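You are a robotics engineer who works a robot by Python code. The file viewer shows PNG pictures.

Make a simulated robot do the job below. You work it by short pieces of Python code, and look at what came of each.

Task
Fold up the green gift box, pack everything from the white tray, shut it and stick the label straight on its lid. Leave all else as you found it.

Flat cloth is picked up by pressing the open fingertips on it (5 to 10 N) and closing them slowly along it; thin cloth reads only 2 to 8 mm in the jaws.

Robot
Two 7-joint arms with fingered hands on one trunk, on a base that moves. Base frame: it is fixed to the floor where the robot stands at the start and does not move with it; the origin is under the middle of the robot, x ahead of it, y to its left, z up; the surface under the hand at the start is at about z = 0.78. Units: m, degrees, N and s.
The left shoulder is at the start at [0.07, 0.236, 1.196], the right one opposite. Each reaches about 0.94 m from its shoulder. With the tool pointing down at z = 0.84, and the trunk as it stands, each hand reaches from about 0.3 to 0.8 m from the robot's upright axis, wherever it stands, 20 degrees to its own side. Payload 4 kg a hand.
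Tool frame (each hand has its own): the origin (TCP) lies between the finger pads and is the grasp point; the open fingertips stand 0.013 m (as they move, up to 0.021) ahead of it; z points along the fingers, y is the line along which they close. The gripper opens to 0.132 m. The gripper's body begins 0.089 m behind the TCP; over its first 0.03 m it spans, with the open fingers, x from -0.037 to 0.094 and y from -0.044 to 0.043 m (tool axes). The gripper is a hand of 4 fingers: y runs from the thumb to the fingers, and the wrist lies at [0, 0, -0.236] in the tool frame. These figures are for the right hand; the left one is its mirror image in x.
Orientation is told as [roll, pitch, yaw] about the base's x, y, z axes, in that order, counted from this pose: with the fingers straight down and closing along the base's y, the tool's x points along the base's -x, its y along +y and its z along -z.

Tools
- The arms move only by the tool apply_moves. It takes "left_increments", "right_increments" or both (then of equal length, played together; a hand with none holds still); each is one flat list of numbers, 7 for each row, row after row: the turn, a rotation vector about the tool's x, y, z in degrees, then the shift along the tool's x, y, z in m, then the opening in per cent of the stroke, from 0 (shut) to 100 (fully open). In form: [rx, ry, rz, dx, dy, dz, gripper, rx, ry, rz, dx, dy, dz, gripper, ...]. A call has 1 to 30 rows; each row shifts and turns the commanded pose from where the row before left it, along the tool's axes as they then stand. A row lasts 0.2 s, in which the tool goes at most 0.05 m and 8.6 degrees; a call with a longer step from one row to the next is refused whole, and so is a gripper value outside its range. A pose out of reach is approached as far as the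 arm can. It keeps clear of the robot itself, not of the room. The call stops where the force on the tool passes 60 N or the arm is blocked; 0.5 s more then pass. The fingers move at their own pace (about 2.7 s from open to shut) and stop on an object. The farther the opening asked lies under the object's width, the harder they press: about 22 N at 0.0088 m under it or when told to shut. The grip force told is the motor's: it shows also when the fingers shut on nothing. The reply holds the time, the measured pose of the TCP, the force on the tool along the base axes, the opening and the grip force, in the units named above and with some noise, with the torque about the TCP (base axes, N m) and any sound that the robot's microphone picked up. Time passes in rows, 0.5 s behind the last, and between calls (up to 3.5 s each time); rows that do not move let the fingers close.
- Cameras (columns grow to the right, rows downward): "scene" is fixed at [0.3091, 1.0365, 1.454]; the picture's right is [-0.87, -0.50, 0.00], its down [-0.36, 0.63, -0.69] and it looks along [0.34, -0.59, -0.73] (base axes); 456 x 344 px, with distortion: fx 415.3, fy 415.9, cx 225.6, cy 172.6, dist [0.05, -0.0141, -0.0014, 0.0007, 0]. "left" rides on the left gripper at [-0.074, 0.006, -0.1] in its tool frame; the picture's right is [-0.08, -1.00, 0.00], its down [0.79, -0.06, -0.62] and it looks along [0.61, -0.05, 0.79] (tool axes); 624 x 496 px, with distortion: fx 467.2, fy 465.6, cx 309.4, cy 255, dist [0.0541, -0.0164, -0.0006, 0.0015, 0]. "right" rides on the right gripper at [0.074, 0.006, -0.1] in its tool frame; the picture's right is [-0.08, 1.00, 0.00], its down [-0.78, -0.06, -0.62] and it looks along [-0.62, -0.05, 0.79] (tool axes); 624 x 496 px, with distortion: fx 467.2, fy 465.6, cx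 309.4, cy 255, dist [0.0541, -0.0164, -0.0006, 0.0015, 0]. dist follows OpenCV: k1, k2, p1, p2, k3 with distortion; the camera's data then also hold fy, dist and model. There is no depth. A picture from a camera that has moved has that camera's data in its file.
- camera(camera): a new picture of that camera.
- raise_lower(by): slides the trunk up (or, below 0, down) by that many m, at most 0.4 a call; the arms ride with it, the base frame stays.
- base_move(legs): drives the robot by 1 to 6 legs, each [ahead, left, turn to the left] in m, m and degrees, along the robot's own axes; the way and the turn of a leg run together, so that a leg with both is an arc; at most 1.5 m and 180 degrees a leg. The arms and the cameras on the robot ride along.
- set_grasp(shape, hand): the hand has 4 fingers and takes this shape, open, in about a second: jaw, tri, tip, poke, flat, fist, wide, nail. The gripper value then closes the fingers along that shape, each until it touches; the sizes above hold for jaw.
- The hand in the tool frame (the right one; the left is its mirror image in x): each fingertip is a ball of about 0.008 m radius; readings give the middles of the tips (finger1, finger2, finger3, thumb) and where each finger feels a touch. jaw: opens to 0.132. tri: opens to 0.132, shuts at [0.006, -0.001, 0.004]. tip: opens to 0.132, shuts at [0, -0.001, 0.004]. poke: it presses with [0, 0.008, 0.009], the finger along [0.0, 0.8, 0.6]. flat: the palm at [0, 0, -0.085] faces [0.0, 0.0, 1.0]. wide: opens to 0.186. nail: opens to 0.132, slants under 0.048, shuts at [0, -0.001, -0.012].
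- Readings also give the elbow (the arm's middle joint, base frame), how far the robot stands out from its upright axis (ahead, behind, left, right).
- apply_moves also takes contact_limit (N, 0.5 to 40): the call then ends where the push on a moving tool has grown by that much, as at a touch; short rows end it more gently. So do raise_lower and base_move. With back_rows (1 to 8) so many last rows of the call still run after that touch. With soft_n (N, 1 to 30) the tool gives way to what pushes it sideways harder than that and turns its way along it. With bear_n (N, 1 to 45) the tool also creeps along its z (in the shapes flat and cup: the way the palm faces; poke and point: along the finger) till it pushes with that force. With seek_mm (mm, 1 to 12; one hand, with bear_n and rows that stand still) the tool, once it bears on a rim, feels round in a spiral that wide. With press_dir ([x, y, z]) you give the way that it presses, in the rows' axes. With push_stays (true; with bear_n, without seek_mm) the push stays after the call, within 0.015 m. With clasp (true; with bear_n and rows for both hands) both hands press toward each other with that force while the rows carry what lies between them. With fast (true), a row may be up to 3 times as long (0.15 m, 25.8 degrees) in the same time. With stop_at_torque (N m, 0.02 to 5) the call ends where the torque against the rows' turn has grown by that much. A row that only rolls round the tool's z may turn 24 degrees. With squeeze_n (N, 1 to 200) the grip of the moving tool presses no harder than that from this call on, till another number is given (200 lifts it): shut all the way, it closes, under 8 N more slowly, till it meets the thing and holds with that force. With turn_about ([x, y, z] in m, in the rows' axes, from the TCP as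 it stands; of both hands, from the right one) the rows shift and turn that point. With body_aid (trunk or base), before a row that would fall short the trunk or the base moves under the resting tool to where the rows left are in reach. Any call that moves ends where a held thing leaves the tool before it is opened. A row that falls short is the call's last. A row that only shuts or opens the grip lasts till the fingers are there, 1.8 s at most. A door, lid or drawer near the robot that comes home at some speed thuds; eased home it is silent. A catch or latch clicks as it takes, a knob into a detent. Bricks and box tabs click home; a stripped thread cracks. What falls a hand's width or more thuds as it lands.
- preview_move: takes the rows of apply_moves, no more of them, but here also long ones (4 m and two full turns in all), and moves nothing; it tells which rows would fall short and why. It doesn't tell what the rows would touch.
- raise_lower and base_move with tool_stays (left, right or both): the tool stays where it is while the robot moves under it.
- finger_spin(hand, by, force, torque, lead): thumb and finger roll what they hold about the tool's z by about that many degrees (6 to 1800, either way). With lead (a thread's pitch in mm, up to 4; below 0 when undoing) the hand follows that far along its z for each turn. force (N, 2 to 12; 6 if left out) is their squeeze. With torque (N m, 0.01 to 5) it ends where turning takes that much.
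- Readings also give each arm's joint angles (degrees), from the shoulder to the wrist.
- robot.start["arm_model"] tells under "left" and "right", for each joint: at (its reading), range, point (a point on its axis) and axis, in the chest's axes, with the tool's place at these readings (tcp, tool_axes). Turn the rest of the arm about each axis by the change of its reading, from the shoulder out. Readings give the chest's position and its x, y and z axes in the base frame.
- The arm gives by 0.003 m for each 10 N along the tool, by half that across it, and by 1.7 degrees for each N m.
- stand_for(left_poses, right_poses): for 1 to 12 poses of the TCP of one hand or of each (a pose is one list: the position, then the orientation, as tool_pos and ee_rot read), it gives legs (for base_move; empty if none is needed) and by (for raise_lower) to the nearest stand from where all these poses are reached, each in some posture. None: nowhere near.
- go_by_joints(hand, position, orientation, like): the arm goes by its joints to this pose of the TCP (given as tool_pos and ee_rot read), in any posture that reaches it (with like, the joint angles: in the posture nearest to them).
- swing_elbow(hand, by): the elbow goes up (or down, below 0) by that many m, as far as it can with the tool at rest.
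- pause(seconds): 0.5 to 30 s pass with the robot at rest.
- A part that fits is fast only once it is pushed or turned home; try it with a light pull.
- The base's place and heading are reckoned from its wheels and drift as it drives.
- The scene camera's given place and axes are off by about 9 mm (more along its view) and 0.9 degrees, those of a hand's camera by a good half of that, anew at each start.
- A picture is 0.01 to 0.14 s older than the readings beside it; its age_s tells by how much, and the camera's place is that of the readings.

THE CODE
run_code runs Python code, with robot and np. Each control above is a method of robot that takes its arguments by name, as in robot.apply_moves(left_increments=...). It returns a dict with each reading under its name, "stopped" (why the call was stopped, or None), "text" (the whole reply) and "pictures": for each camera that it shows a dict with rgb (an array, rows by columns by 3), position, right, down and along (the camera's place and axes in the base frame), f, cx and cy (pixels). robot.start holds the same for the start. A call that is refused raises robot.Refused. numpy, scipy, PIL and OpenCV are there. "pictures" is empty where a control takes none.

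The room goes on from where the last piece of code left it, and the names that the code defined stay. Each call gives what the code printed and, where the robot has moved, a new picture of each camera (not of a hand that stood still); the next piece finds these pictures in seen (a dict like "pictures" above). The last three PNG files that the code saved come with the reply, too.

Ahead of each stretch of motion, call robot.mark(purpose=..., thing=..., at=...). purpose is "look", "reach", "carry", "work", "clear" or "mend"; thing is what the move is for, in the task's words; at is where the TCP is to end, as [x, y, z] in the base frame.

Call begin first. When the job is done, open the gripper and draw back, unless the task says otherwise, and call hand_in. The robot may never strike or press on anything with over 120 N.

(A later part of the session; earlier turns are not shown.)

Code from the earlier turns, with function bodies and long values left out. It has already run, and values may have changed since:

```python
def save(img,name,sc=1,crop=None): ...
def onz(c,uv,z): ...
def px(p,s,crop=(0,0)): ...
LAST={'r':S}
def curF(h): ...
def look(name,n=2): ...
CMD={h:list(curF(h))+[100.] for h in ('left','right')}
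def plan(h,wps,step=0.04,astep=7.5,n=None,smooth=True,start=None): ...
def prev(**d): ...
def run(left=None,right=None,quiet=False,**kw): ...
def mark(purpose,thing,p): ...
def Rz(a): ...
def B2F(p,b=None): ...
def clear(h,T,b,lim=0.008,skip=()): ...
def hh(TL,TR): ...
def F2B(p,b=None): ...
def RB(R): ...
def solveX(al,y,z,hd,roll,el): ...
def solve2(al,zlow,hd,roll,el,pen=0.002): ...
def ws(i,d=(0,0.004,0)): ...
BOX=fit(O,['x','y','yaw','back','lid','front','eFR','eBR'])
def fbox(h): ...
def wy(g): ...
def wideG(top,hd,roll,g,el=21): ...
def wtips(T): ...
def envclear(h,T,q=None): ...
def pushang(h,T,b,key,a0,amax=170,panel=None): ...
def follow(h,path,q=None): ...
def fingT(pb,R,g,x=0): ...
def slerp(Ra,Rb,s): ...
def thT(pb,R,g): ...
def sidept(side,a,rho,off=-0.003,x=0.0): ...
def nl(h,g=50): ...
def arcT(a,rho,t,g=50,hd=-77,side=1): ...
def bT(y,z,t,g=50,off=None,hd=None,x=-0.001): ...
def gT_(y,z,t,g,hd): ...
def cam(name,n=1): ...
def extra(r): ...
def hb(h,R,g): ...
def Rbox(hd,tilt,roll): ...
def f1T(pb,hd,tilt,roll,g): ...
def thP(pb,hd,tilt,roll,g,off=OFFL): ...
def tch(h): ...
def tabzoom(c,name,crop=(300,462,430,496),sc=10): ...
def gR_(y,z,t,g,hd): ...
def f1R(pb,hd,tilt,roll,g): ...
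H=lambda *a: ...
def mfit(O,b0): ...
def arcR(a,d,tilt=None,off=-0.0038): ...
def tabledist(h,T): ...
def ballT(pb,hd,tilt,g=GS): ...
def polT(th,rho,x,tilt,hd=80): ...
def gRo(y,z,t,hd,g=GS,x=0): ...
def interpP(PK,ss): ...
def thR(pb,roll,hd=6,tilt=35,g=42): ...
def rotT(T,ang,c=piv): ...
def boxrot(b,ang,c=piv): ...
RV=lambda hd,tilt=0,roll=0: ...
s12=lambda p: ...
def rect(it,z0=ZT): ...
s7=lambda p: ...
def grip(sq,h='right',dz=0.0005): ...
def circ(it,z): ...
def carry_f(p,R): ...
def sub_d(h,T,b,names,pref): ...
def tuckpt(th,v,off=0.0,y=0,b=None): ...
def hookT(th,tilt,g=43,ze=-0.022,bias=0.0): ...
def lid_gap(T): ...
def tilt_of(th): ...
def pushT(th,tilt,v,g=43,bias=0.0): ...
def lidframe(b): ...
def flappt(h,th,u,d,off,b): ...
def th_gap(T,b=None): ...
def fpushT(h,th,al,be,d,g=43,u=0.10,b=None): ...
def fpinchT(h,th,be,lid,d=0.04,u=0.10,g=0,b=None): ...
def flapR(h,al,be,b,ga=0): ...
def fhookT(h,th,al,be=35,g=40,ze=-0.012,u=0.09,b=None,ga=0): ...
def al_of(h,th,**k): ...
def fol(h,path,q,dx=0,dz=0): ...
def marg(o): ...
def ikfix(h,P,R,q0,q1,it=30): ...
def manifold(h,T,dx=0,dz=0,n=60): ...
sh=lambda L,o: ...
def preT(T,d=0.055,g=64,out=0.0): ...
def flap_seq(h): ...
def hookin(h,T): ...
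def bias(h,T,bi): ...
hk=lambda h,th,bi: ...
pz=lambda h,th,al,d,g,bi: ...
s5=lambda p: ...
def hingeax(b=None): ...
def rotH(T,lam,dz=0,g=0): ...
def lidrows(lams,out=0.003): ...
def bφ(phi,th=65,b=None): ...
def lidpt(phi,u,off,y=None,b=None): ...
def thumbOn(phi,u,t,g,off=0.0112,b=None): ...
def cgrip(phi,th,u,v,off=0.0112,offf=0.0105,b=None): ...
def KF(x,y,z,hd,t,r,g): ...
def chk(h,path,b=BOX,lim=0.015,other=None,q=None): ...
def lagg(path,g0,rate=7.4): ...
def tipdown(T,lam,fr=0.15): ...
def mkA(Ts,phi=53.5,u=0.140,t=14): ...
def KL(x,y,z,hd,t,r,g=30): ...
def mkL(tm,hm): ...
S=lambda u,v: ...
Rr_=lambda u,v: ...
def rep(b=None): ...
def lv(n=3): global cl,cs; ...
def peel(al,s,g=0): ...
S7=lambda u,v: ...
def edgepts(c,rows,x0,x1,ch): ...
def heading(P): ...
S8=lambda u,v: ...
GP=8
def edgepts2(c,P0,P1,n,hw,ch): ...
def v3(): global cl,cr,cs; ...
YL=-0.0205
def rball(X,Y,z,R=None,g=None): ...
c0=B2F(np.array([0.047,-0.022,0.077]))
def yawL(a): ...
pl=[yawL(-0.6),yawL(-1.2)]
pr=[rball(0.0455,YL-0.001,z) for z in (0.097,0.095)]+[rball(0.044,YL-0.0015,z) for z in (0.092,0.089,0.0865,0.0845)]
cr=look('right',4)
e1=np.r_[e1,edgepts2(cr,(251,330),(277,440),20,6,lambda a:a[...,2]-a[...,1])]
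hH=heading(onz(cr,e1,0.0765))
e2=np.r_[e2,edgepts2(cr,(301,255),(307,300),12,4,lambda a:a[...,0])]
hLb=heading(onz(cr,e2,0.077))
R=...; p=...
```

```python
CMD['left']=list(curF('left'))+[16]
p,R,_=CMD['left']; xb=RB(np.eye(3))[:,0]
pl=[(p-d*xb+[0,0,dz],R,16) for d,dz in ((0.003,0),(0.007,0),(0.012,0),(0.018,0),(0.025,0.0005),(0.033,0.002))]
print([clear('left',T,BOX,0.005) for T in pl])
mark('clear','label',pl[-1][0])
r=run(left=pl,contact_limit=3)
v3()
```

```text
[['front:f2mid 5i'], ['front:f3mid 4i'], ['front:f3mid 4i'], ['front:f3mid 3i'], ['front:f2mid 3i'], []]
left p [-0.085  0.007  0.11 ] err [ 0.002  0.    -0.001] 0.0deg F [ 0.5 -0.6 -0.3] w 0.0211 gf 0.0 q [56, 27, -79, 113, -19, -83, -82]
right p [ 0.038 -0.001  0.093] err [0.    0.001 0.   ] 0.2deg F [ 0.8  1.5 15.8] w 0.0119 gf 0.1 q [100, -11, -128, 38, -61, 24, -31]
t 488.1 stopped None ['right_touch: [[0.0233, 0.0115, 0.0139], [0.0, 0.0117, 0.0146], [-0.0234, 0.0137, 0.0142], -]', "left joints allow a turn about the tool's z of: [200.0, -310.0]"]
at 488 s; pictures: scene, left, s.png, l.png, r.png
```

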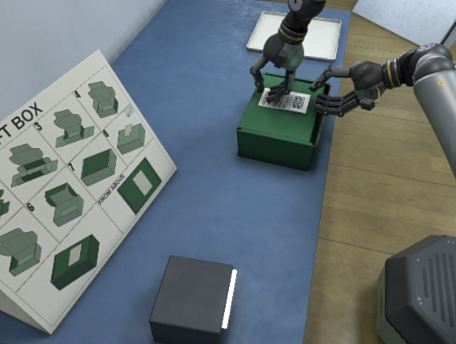

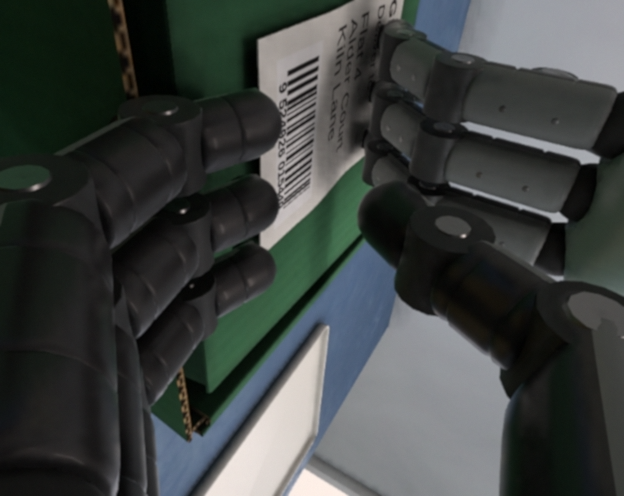

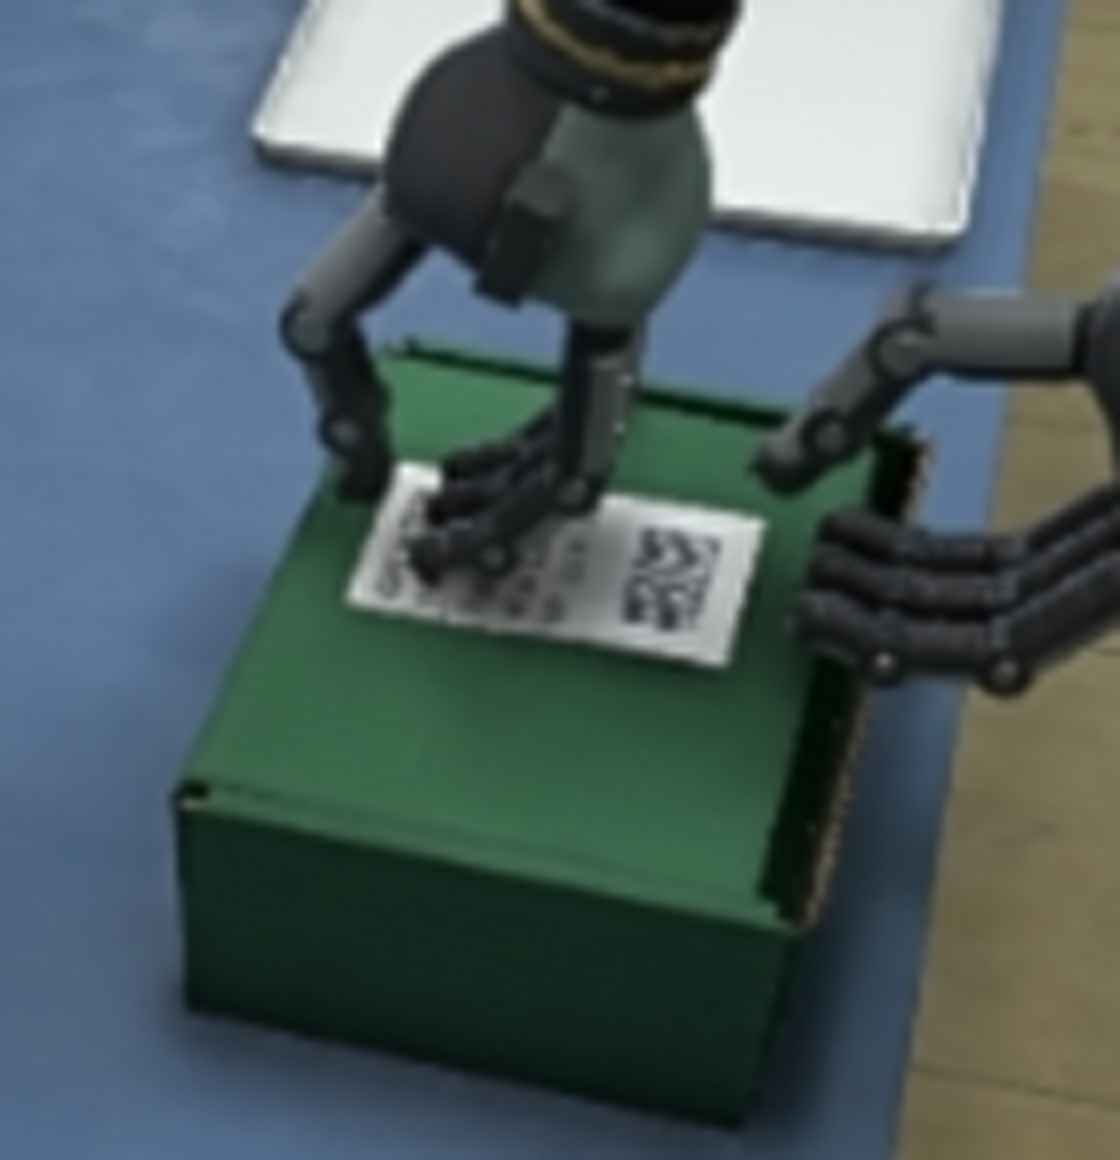

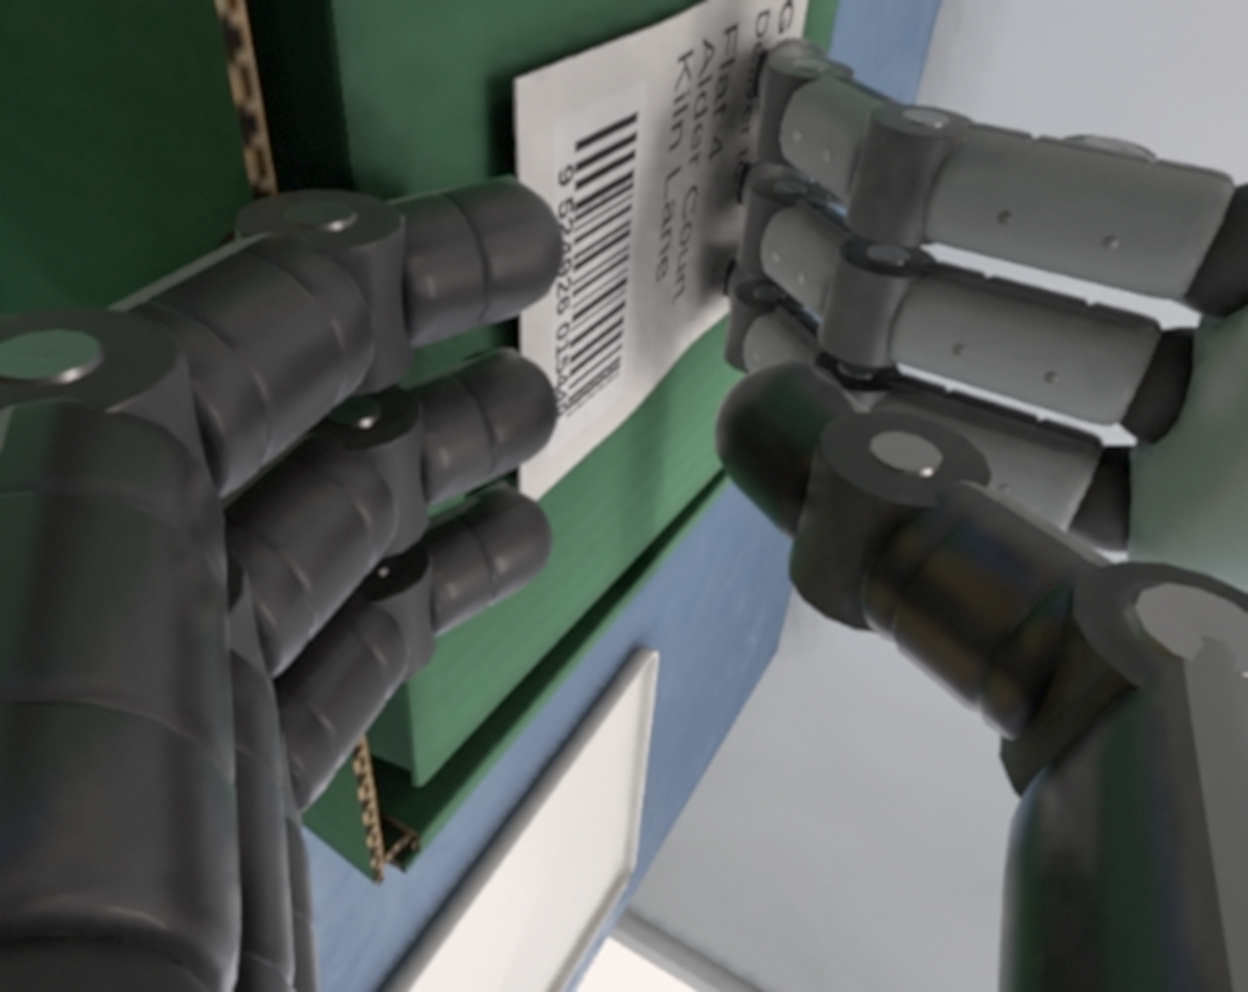

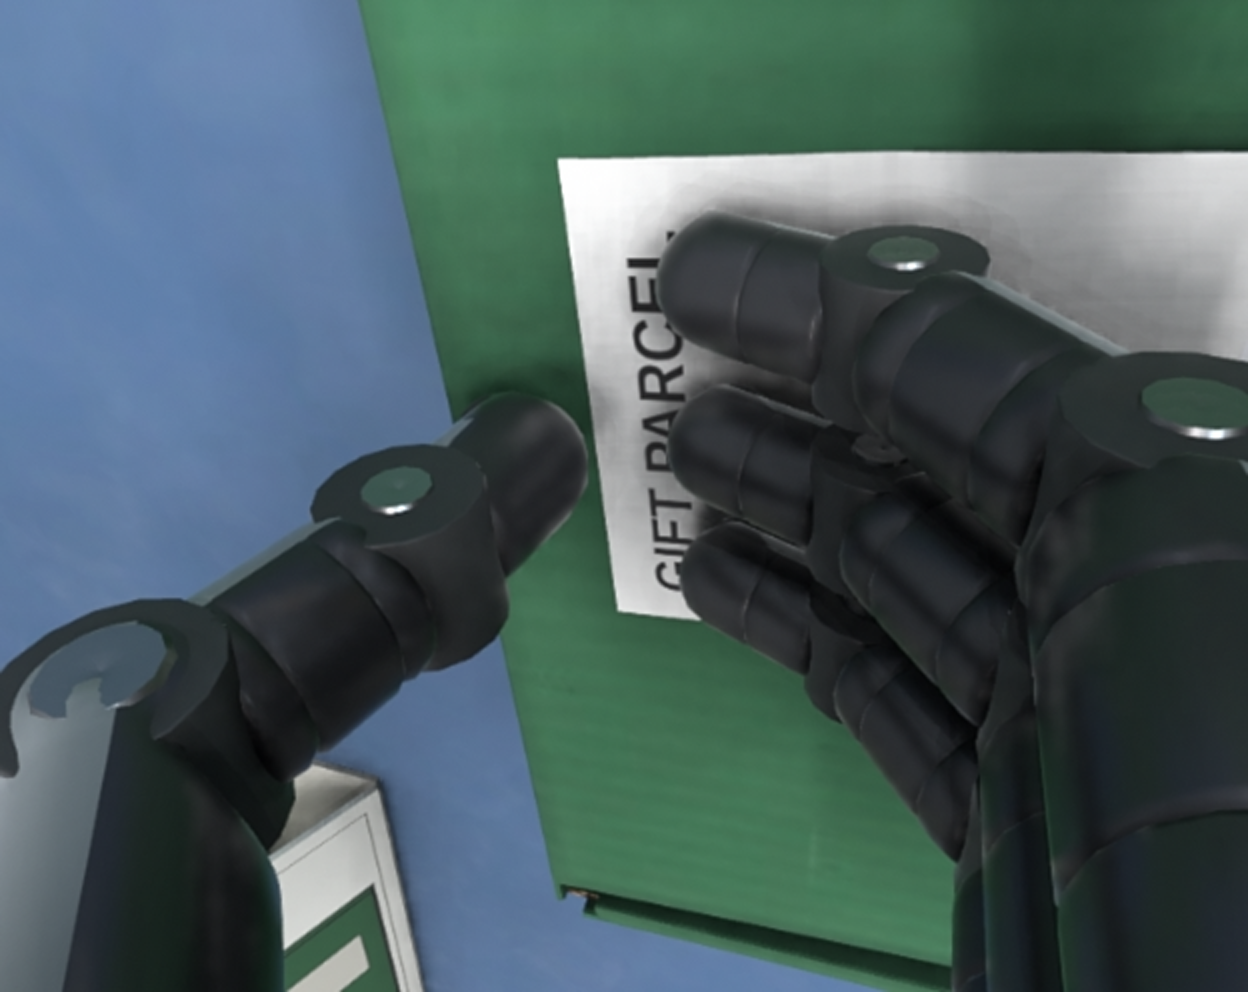

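```python
CMD['left']=list(curF('left'))+[16]
p,R,_=CMD['left']
pl=plan('left',[(np.array([-0.12,0.015,0.118]),R,24),(np.array([-0.165,0.05,0.128]),R,30)],n=5)
Q=chk('left',pl,BOX,0.006); print(hh(pl[-1],rball(-0.055,YL,0.084)))
pv=prev(left=pl)
if 'every row' in pv['text']:
    mark('clear','label',pl[-1][0])
    r=run(left=pl,quiet=True)
    CMD['right']=list(curF('right'))+[GP]
    p,R,g=CMD['right']; dn=(R.T@np.array([0,0,-1.0])).tolist()
    sl_=np.array([0,0,0.035])  # lid slope per m toward the robot
    pr=[(p+[0,0,0.001],R,g)]*2+[(p-d*xb+[0,0,0.001]-d*sl_,R,g) for d in (0.006,0.014,0.023,0.032,0.040)]
    mark('work','label',pr[-1][0])
    r=run(right=pr,bear_n=5,press_dir=dn,push_stays=True)
    print(tch('right'))
    v3()
```

```text
0 [-0.104  0.01   0.114] g24 [55, 28, -78, 117, -19, -85, -82] e0 [] 
1 [-0.121  0.015  0.118] g30 [54, 29, -78, 120, -20, -87, -82] e0 [] 
2 [-0.137  0.023  0.122] g30 [53, 31, -77, 123, -20, -89, -82] e0 [] 
3 [-0.151  0.035  0.125] g30 [51, 33, -77, 127, -21, -91, -82] e0 [] 
4 [-0.165  0.05   0.128] g30 [50, 36, -76, 131, -21, -91, -81] e0 [] 
thtip-f3prox 21
5 rows: every row is in reach
left fingertips at the last pose, as now bent (base frame): [[0.43, 0.267, 0.893], [0.436, 0.244, 0.893], [0.44, 0.222, 0.893], [0.452, 0.248, 0.927]]
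left p [-0.164  0.05   0.128] err [ 0.001 -0.     0.   ] 0.1deg F [ 0.2 -0.5  0.4] w 0.038 gf 0.1 q [52, 36, -79, 131, -16, -92, -84]
right p [-0.003 -0.001  0.092] err [0. 0. 0.] 0.0deg F [1.2 0.4 2.4] w 0.0109 gf 0.0 q [103, -3, -121, 58, -63, 14, -23]
t 491.4 stopped None ['right_touch: [[0.022, 0.0134, 0.0147], [-0.0012, 0.0126, 0.0153], -, -]', "right joints allow a turn about the tool's z of: [210.0, -170.0]"]
[[0.0057, -0.0441, 0.0739], [0.0067, -0.0209, 0.0735], None, None]
at 491 s; pictures: scene, right, left, s.png, l.png, r.png
```

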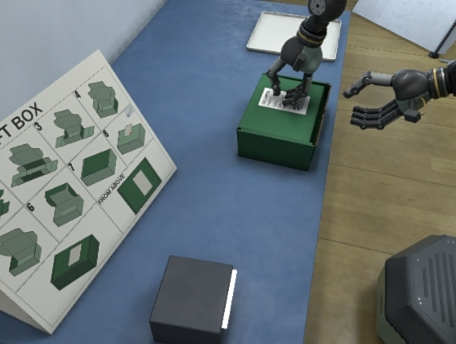

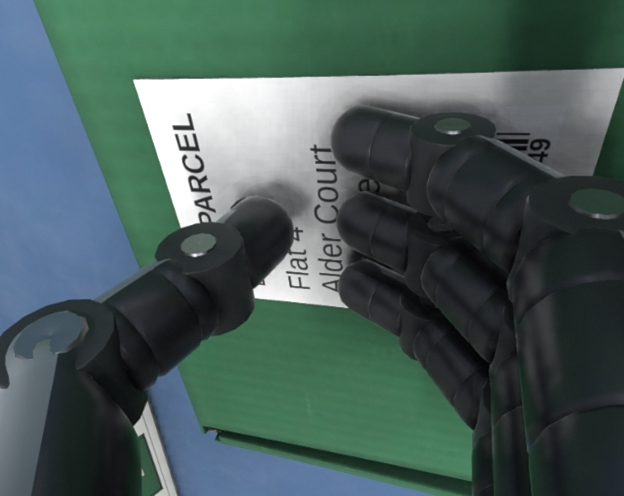

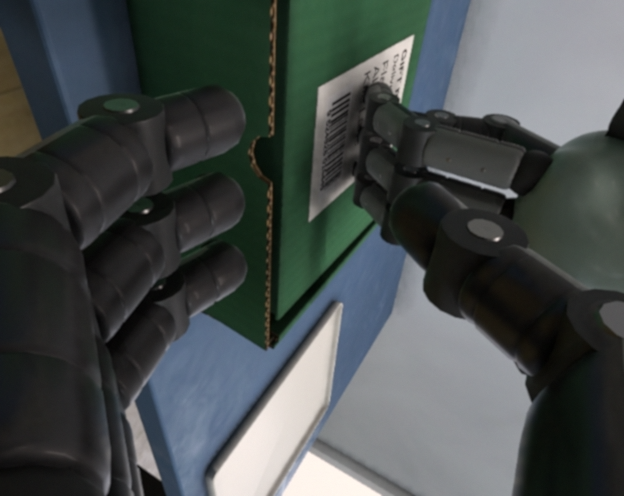

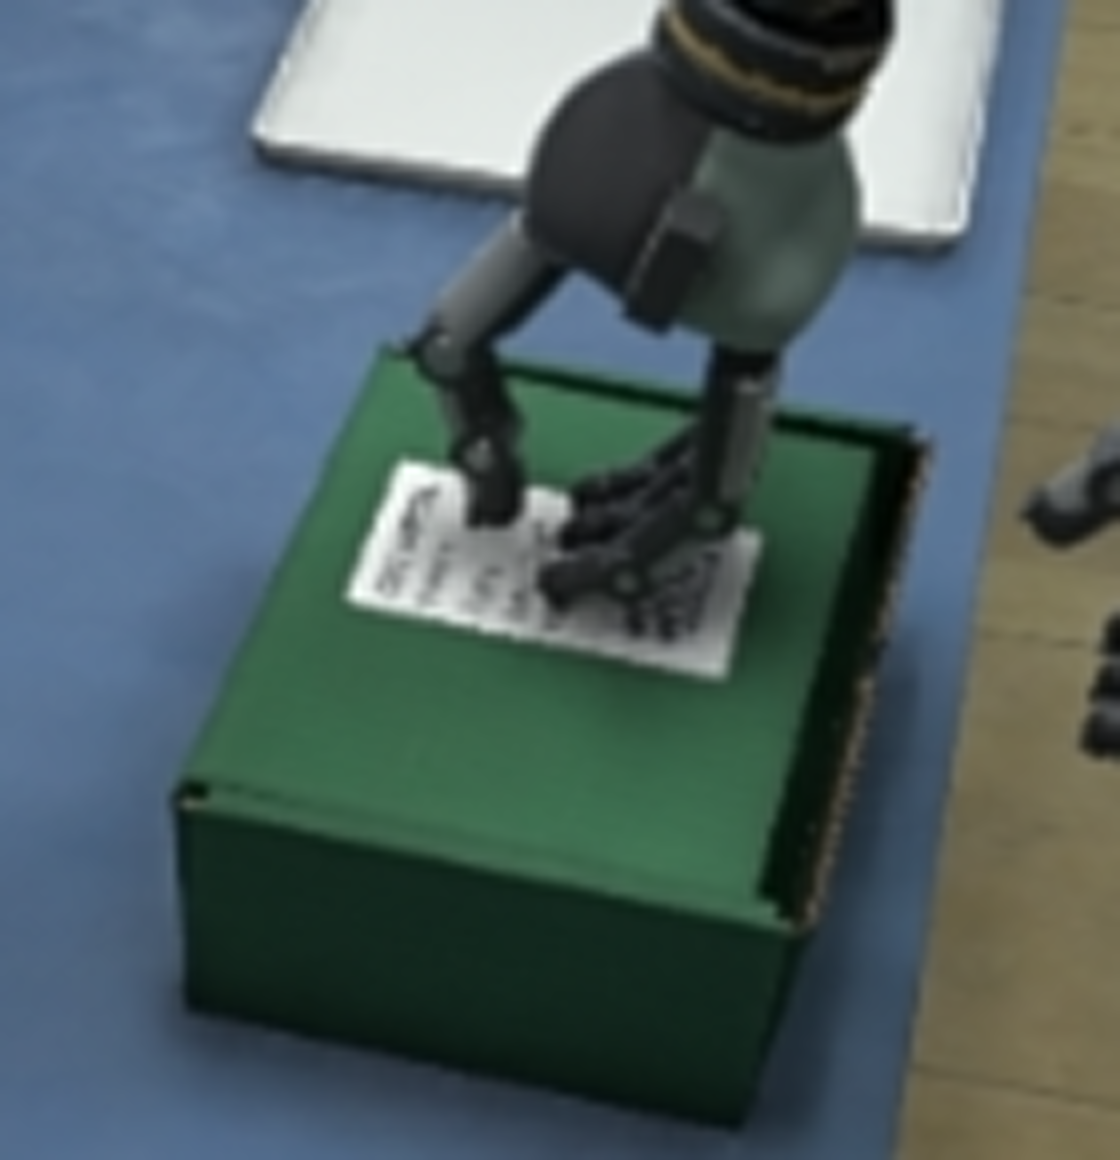

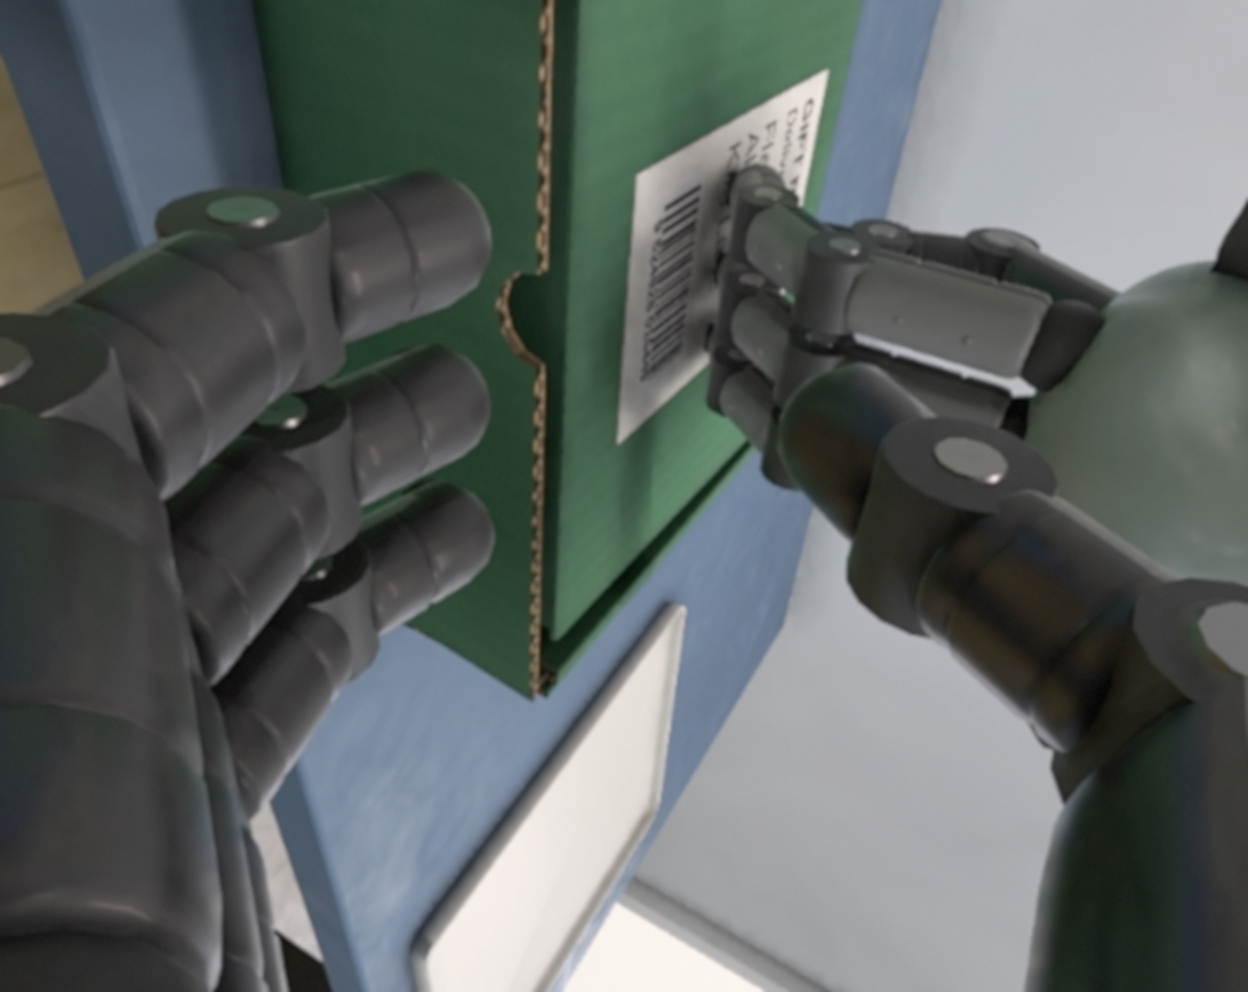

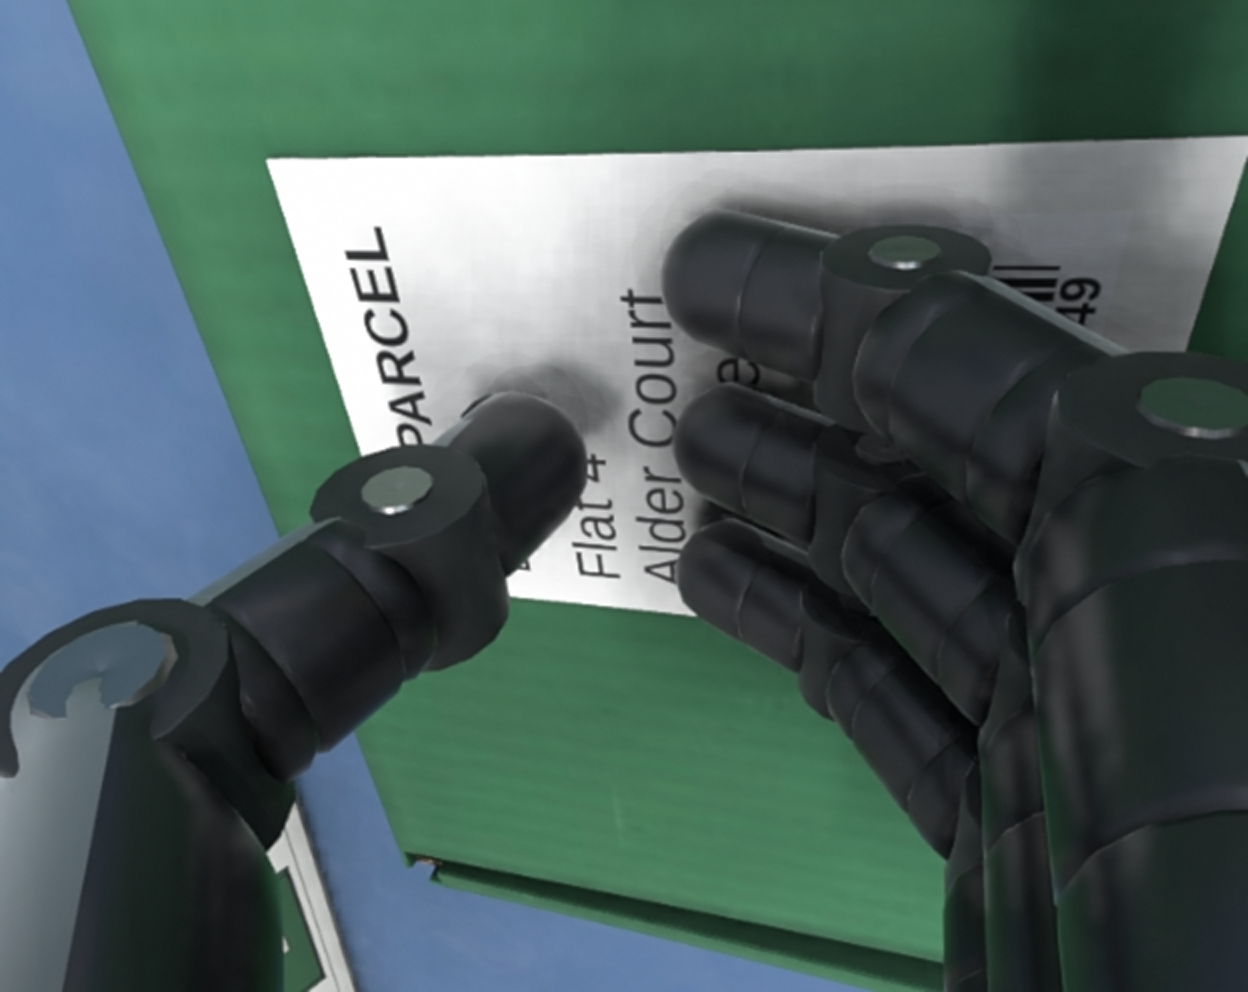

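```python
p,R,g=CMD['right']; dn=(R.T@np.array([0,0,-1.0])).tolist()
mark('work','label',p+[0,0,-0.001])
r=run(right=[(p,R,g)]*6,bear_n=15,press_dir=dn,push_stays=True); print(tch('right'))
ok=r['stopped'] is None and r['right_touch'] and all(t is not None for t in r['right_touch'][:3])
if ok:
    p,R,g=CMD['right']
    pr=[(p,R,g)]+[(p-d*xb-d*sl_,R,g) for d in (0.005,0.013,0.022,0.031,0.038)]
    mark('work','label',pr[-1][0])
    r=run(right=pr,bear_n=6,press_dir=dn,push_stays=True); print(tch('right'))
    if r['stopped'] is None:
        p,R,g=CMD['right']
        r=run(right=[(p,R,g)]*6,bear_n=15,press_dir=dn,push_stays=True); print(tch('right'))
v3()
```

```text
left p [-0.165  0.049  0.129] err [ 0.    -0.001  0.001] 0.1deg F [-0.9 -0.1  0.3] w 0.038 gf 0.0 q [52, 36, -79, 131, -16, -91, -84]
right p [-0.004 -0.     0.093] err [0. 0. 0.] 0.0deg F [-3.8 -1.5 17.6] w 0.0098 gf 0.1 q [103, -4, -121, 57, -63, 14, -24]
t 493.1 stopped None ['left_mean force: [0.21, 0.26, -0.12]', 'right_mean force: [-2.94, -1.77, 13.35]', 'right_touch: [[0.0217, 0.0115, 0.0144], [0.0002, 0.0108, 0.0134], [-0.0227, 0.011, 0.0139], -]', "right joints allow a turn about the tool's z of: [220.0, -170.0]"]
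[[0.0057, -0.0435, 0.0759], [0.0062, -0.022, 0.0771], [0.0062, 0.0009, 0.0766], None]
left p [-0.164  0.05   0.129] err [0.001 0.    0.001] 0.2deg F [ 0.  -0.3 -0.6] w 0.038 gf 0.0 q [52, 36, -79, 131, -16, -92, -84]
right p [-0.04   0.001  0.092] err [0. 0. 0.] 0.0deg F [0.7 0.1 6.4] w 0.0106 gf 0.1 q [104, 1, -118, 70, -64, 8, -17]
t 494.9 stopped None ['right_touch: [[0.0237, 0.0143, 0.0157], [0.0003, 0.0141, 0.0148], [-0.0228, 0.0131, 0.015], -]', "right joints allow a turn about the tool's z of: [200.0, -170.0]"]
[[-0.0322, -0.0454, 0.0731], [-0.0321, -0.022, 0.0741], [-0.031, 0.0011, 0.0742], None]
left p [-0.166  0.051  0.128] err [-0.001  0.001 -0.   ] 0.2deg F [-0.4 -1.2  0.6] w 0.038 gf 0.1 q [52, 36, -79, 131, -16, -91, -84]
right p [-0.043 -0.     0.09 ] err [0. 0. 0.] 0.0deg F [-4.2 -0.6 17.7] w 0.0105 gf 0.0 q [104, 1, -118, 70, -64, 8, -17]
t 496.6 stopped None ['left_mean force: [0.1, -0.27, -0.1]', 'right_mean force: [-2.36, -1.9, 13.31]', 'right_touch: [[0.023, 0.0111, 0.0145], [-0.001, 0.0106, 0.0137], [-0.0246, 0.0099, 0.0142], -]', "right joints allow a turn about the tool's z of: [200.0, -170.0]"]
[[-0.032, -0.0459, 0.0732], [-0.0316, -0.0219, 0.0741], [-0.0307, 0.0017, 0.0738], None]
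at 497 s; pictures: scene, right, s.png, l.png, r.png
```

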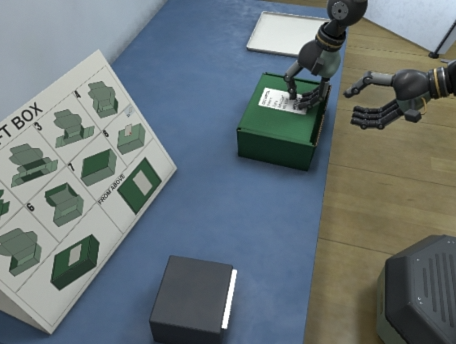

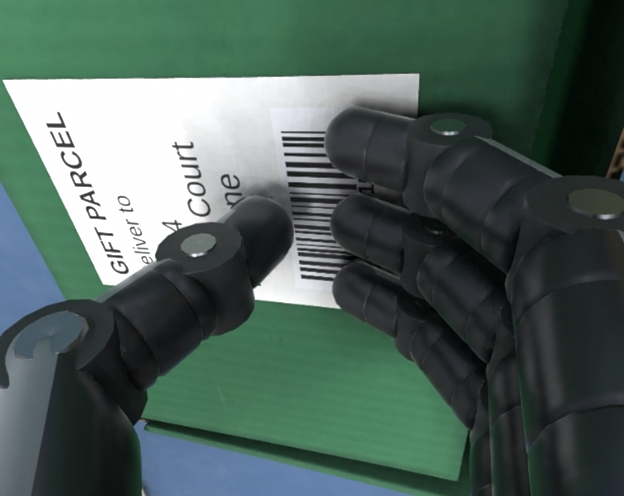

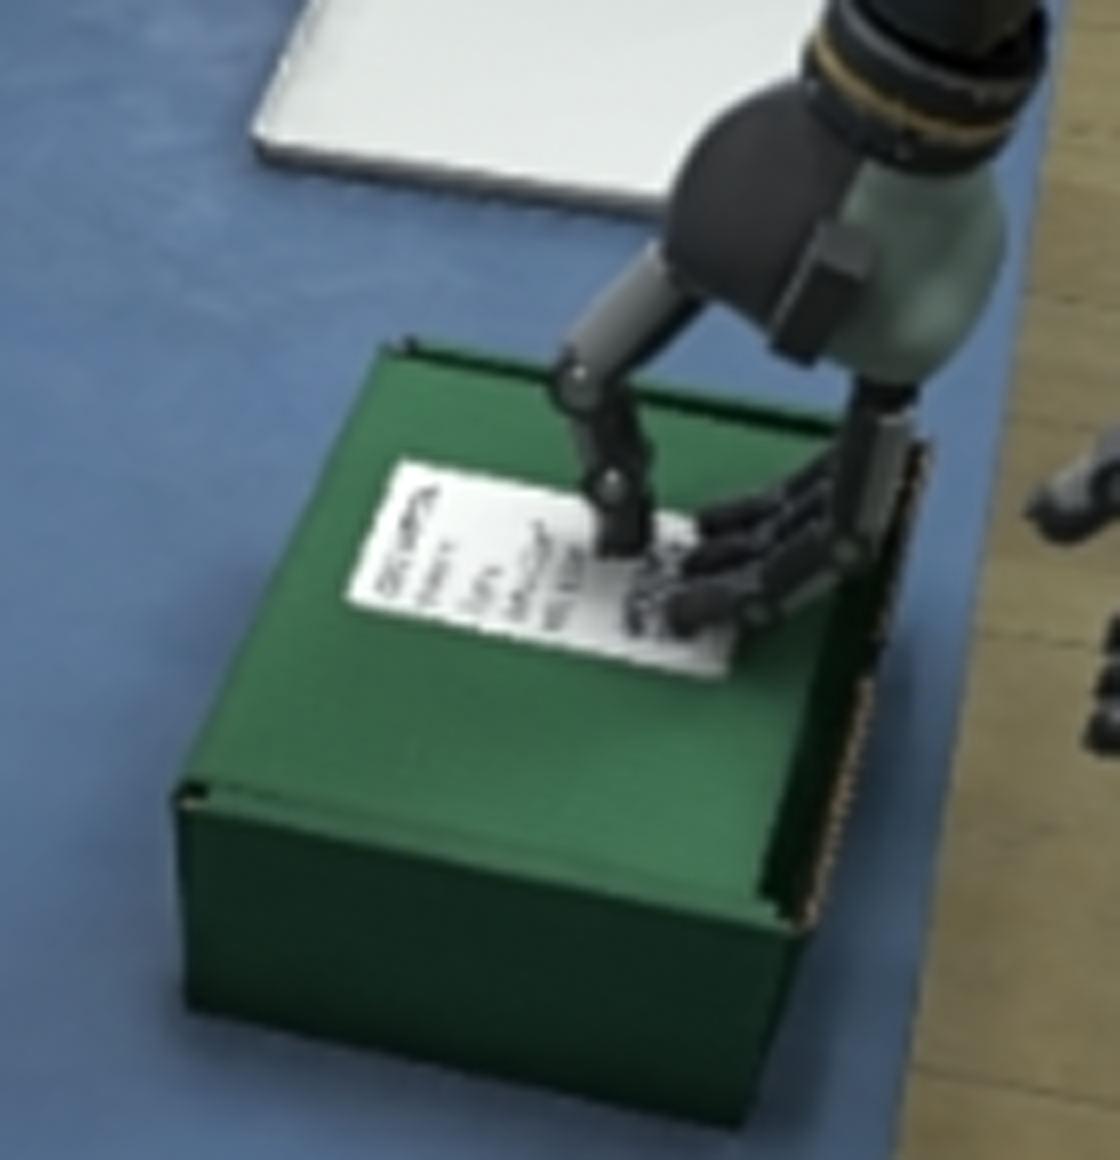

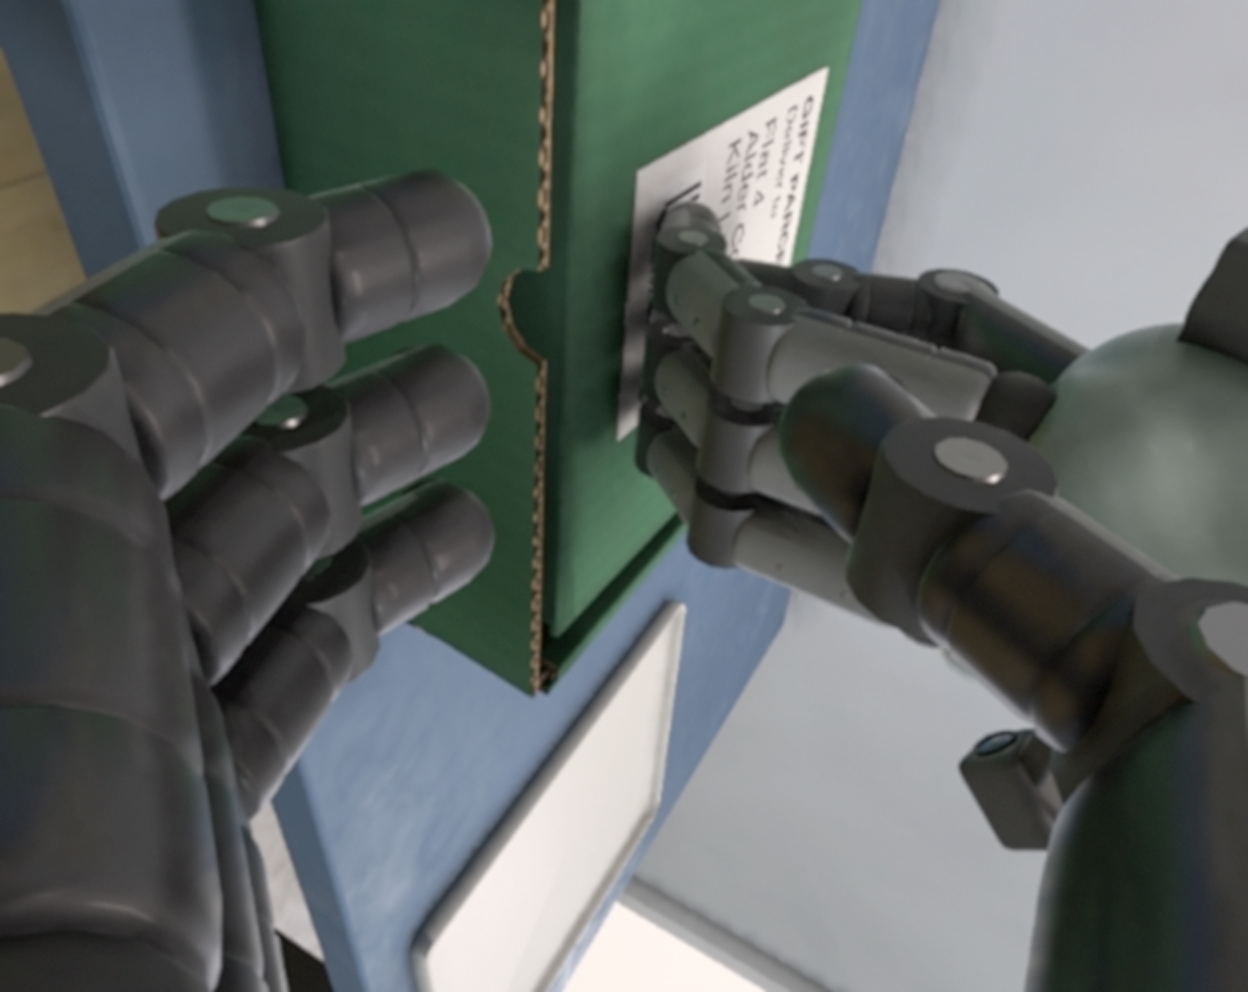

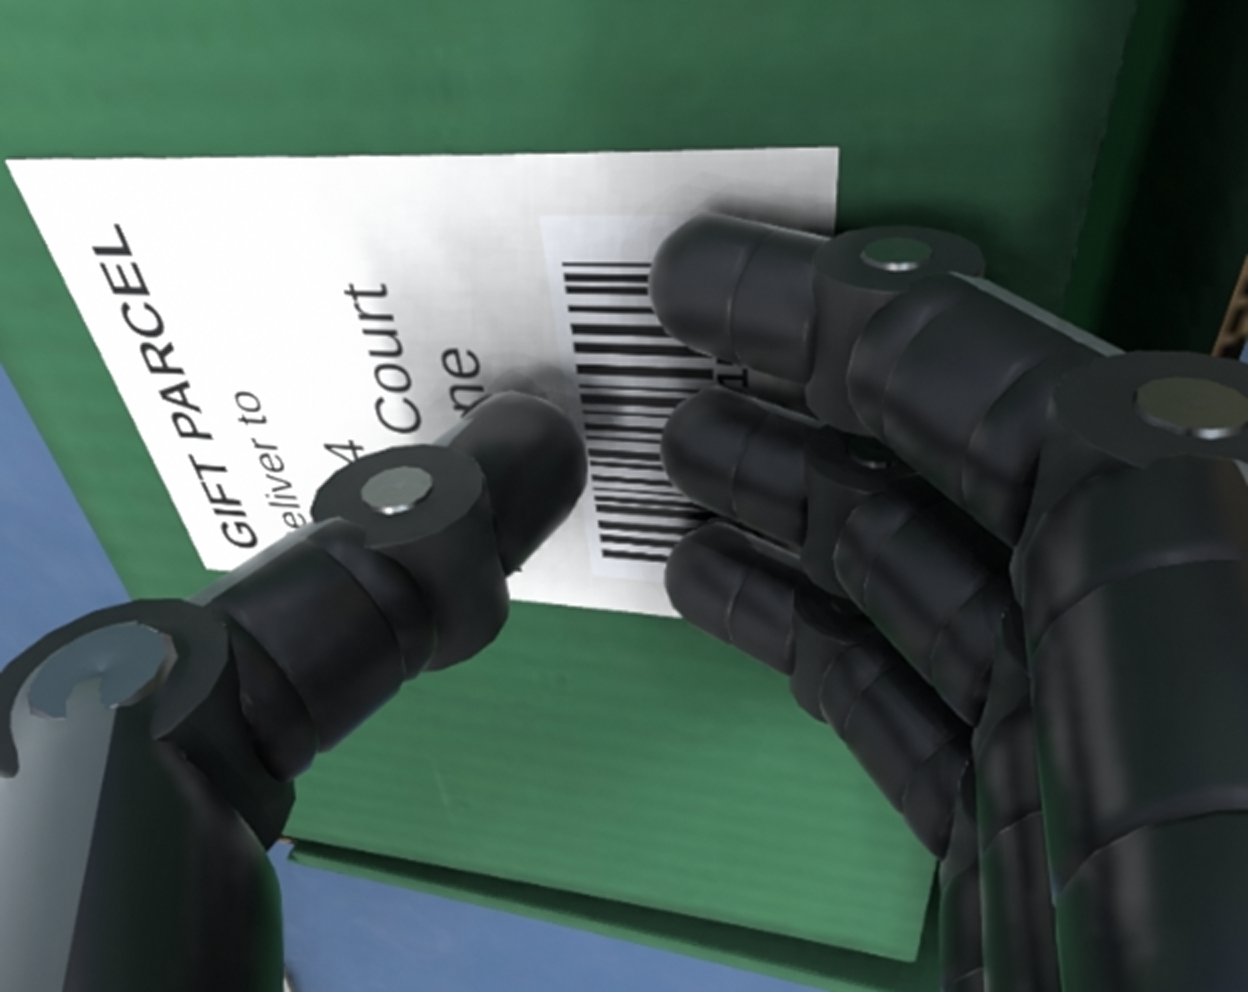

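```python
p,R,g=CMD['right']; dn=(R.T@np.array([0,0,-1.0])).tolist()
pr0=[(p,R,g)]+[(p-d*xb-d*sl_,R,g) for d in (0.004,0.009,0.013)]
CMD['left']=list(curF('left'))+[30]
pl=plan('left',[(np.array([-0.172,0.12,0.165]),CMD['left'][1],100),(np.array([-0.175,0.23,0.215]),CMD['left'][1],100)],n=12)
pe=pr0[-1][0]
pr=plan('right',[(pe+[0,0,0.018],R,GP),(pe+[0.004,-0.015,0.07],R,100),(np.array([-0.06,-0.07,0.225]),R,100)],n=12,start=pr0[-1])
Q=chk('left',lagg(pl,30),BOX,0.02); Q=chk('right',lagg(pr,GP),BOX,0.01); print([hh(a,b) for a,b in zip(lagg(pl,30),lagg(pr,GP))])
pv=prev(left=[tuple(CMD['left'])]*4+pl,right=pr0+pr)
```

```text
0 [-0.167  0.065  0.136] g37 [50, 39, -77, 133, -16, -90, -86] e0 [] 
1 [-0.169  0.08   0.144] g45 [47, 42, -73, 135, -15, -90, -90] e0 [] 
2 [-0.17   0.094  0.152] g52 [44, 44, -68, 137, -13, -89, -94] e0 [] 
3 [-0.171  0.109  0.16 ] g60 [39, 46, -63, 139, -10, -87, -100] e0 [] 
4 [-0.172  0.124  0.167] g67 [34, 47, -58, 141, -6, -86, -107] e0 [] 
5 [-0.173  0.139  0.174] g74 [28, 47, -51, 142, 0, -85, -116] e0 [] 
6 [-0.173  0.154  0.181] g82 [21, 46, -44, 143, 7, -84, -128] e0 [] 
7 [-0.174  0.169  0.188] g89 [14, 43, -38, 144, 15, -83, -142] e4 [] 
8 [-0.174  0.184  0.195] g97 [10, 38, -33, 144, 26, -83, -158] e11 [] 
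9 [-0.175  0.199  0.202] g100 [-1, 15, -12, 144, 7, -83, -169] e18 [] 
10 [-0.175  0.215  0.209] g100 [1, -23, 15, 144, -36, -85, -172] e21 [] 
11 [-0.175  0.23   0.215] g100 [2, -23, 17, 144, -35, -86, -172] e23 [] 
0 [-0.056  0.     0.103] g8 [105, 3, -115, 74, -66, 7, -16] e0 [] 
1 [-0.055 -0.     0.116] g15 [106, 3, -114, 74, -67, 7, -16] e0 [] 
2 [-0.054 -0.003  0.129] g23 [107, 4, -113, 74, -68, 8, -17] e0 [] 
3 [-0.053 -0.007  0.142] g30 [108, 4, -113, 74, -69, 9, -17] e0 [] 
4 [-0.052 -0.012  0.154] g38 [109, 5, -113, 74, -70, 10, -18] e0 [] 
5 [-0.052 -0.018  0.165] g45 [111, 6, -113, 75, -70, 11, -18] e0 [] 
6 [-0.052 -0.024  0.176] g52 [112, 6, -113, 76, -71, 12, -18] e0 [] 
7 [-0.053 -0.031  0.187] g60 [113, 7, -113, 77, -71, 13, -18] e0 [] 
8 [-0.054 -0.039  0.197] g67 [115, 9, -113, 78, -71, 14, -19] e0 [] 
9 [-0.056 -0.049  0.207] g75 [116, 10, -114, 79, -71, 15, -19] e0 [] 
10 [-0.058 -0.059  0.216] g82 [118, 11, -114, 81, -71, 15, -19] e0 [] 
11 [-0.06  -0.07   0.225] g89 [119, 13, -114, 82, -71, 16, -19] e0 [] 
['thtip-f3prox 36', 'thtip-f3prox 47', 'thtip-f3prox 61', 'thtip-f3prox 77', 'thtip-f3prox 95', 'thtip-f3prox 113', 'thtip-sidebox 131', 'thtip-sidebox 150', 'thtip-sidebox 170', 'thtip-sidebox 193', 'thtip-sidebox 217', 'thtip-sidebox 243']
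16 rows: left hand would fall short: row 13, 14, 15, 16 (row 13: joint 4, 5 at its end (1 is at the shoulder); short by 0.008 m and 0.0 degrees; the last pose is in reach with the trunk moved by 0.05 m; with body_aid the robot looks for a place from which the rows are in reach)
left fingertips at the last pose, as now bent (base frame): [[0.372, 0.437, 0.973], [0.376, 0.414, 0.972], [0.381, 0.392, 0.973], [0.403, 0.42, 1.022]]
right fingertips at the last pose, as now bent (base frame): [[0.569, 0.132, 0.993], [0.563, 0.154, 0.993], [0.559, 0.177, 0.993], [0.588, 0.16, 1.002]]
at 497 s; pictures: scene
```

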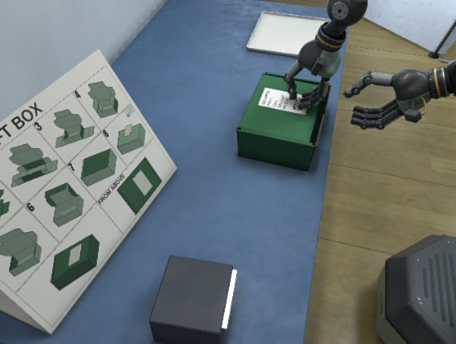

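```python
mark('work','label',pr0[-1][0])
r=run(right=pr0,bear_n=7,press_dir=dn,quiet=True); print(tch('right'),r['stopped'])
pe=CMD['right'][0]; R=CMD['right'][1]
pr=plan('right',[(pe+[0,0,0.018],R,GP),(pe+[0.004,-0.015,0.07],R,100),(np.array([-0.045,-0.075,0.225]),R,100)],n=12)
mark('clear','label',pr[-1][0])
r=run(right=pr)
v3()
```

```text
[[-0.0435, -0.0465, 0.0745], [-0.0429, -0.0227, 0.0737], [-0.0436, -0.0007, 0.0742], None] None
left p [-0.164  0.05   0.128] err [ 0.001 -0.001  0.   ] 0.1deg F [0.1 0.2 0.3] w 0.038 gf 0.0 q [52, 36, -79, 131, -16, -92, -84]
right p [-0.045 -0.073  0.221] err [-0.     0.002 -0.004] 0.4deg F [ 0.4  0.5 -0.1] w 0.1318 gf 0.2 q [117, 13, -112, 79, -73, 15, -23]
t 501.2 stopped None ["right joints allow a turn about the tool's z of: [200.0, -170.0]"]
at 501 s; pictures: scene, right, s.png, l.png, r.png
```

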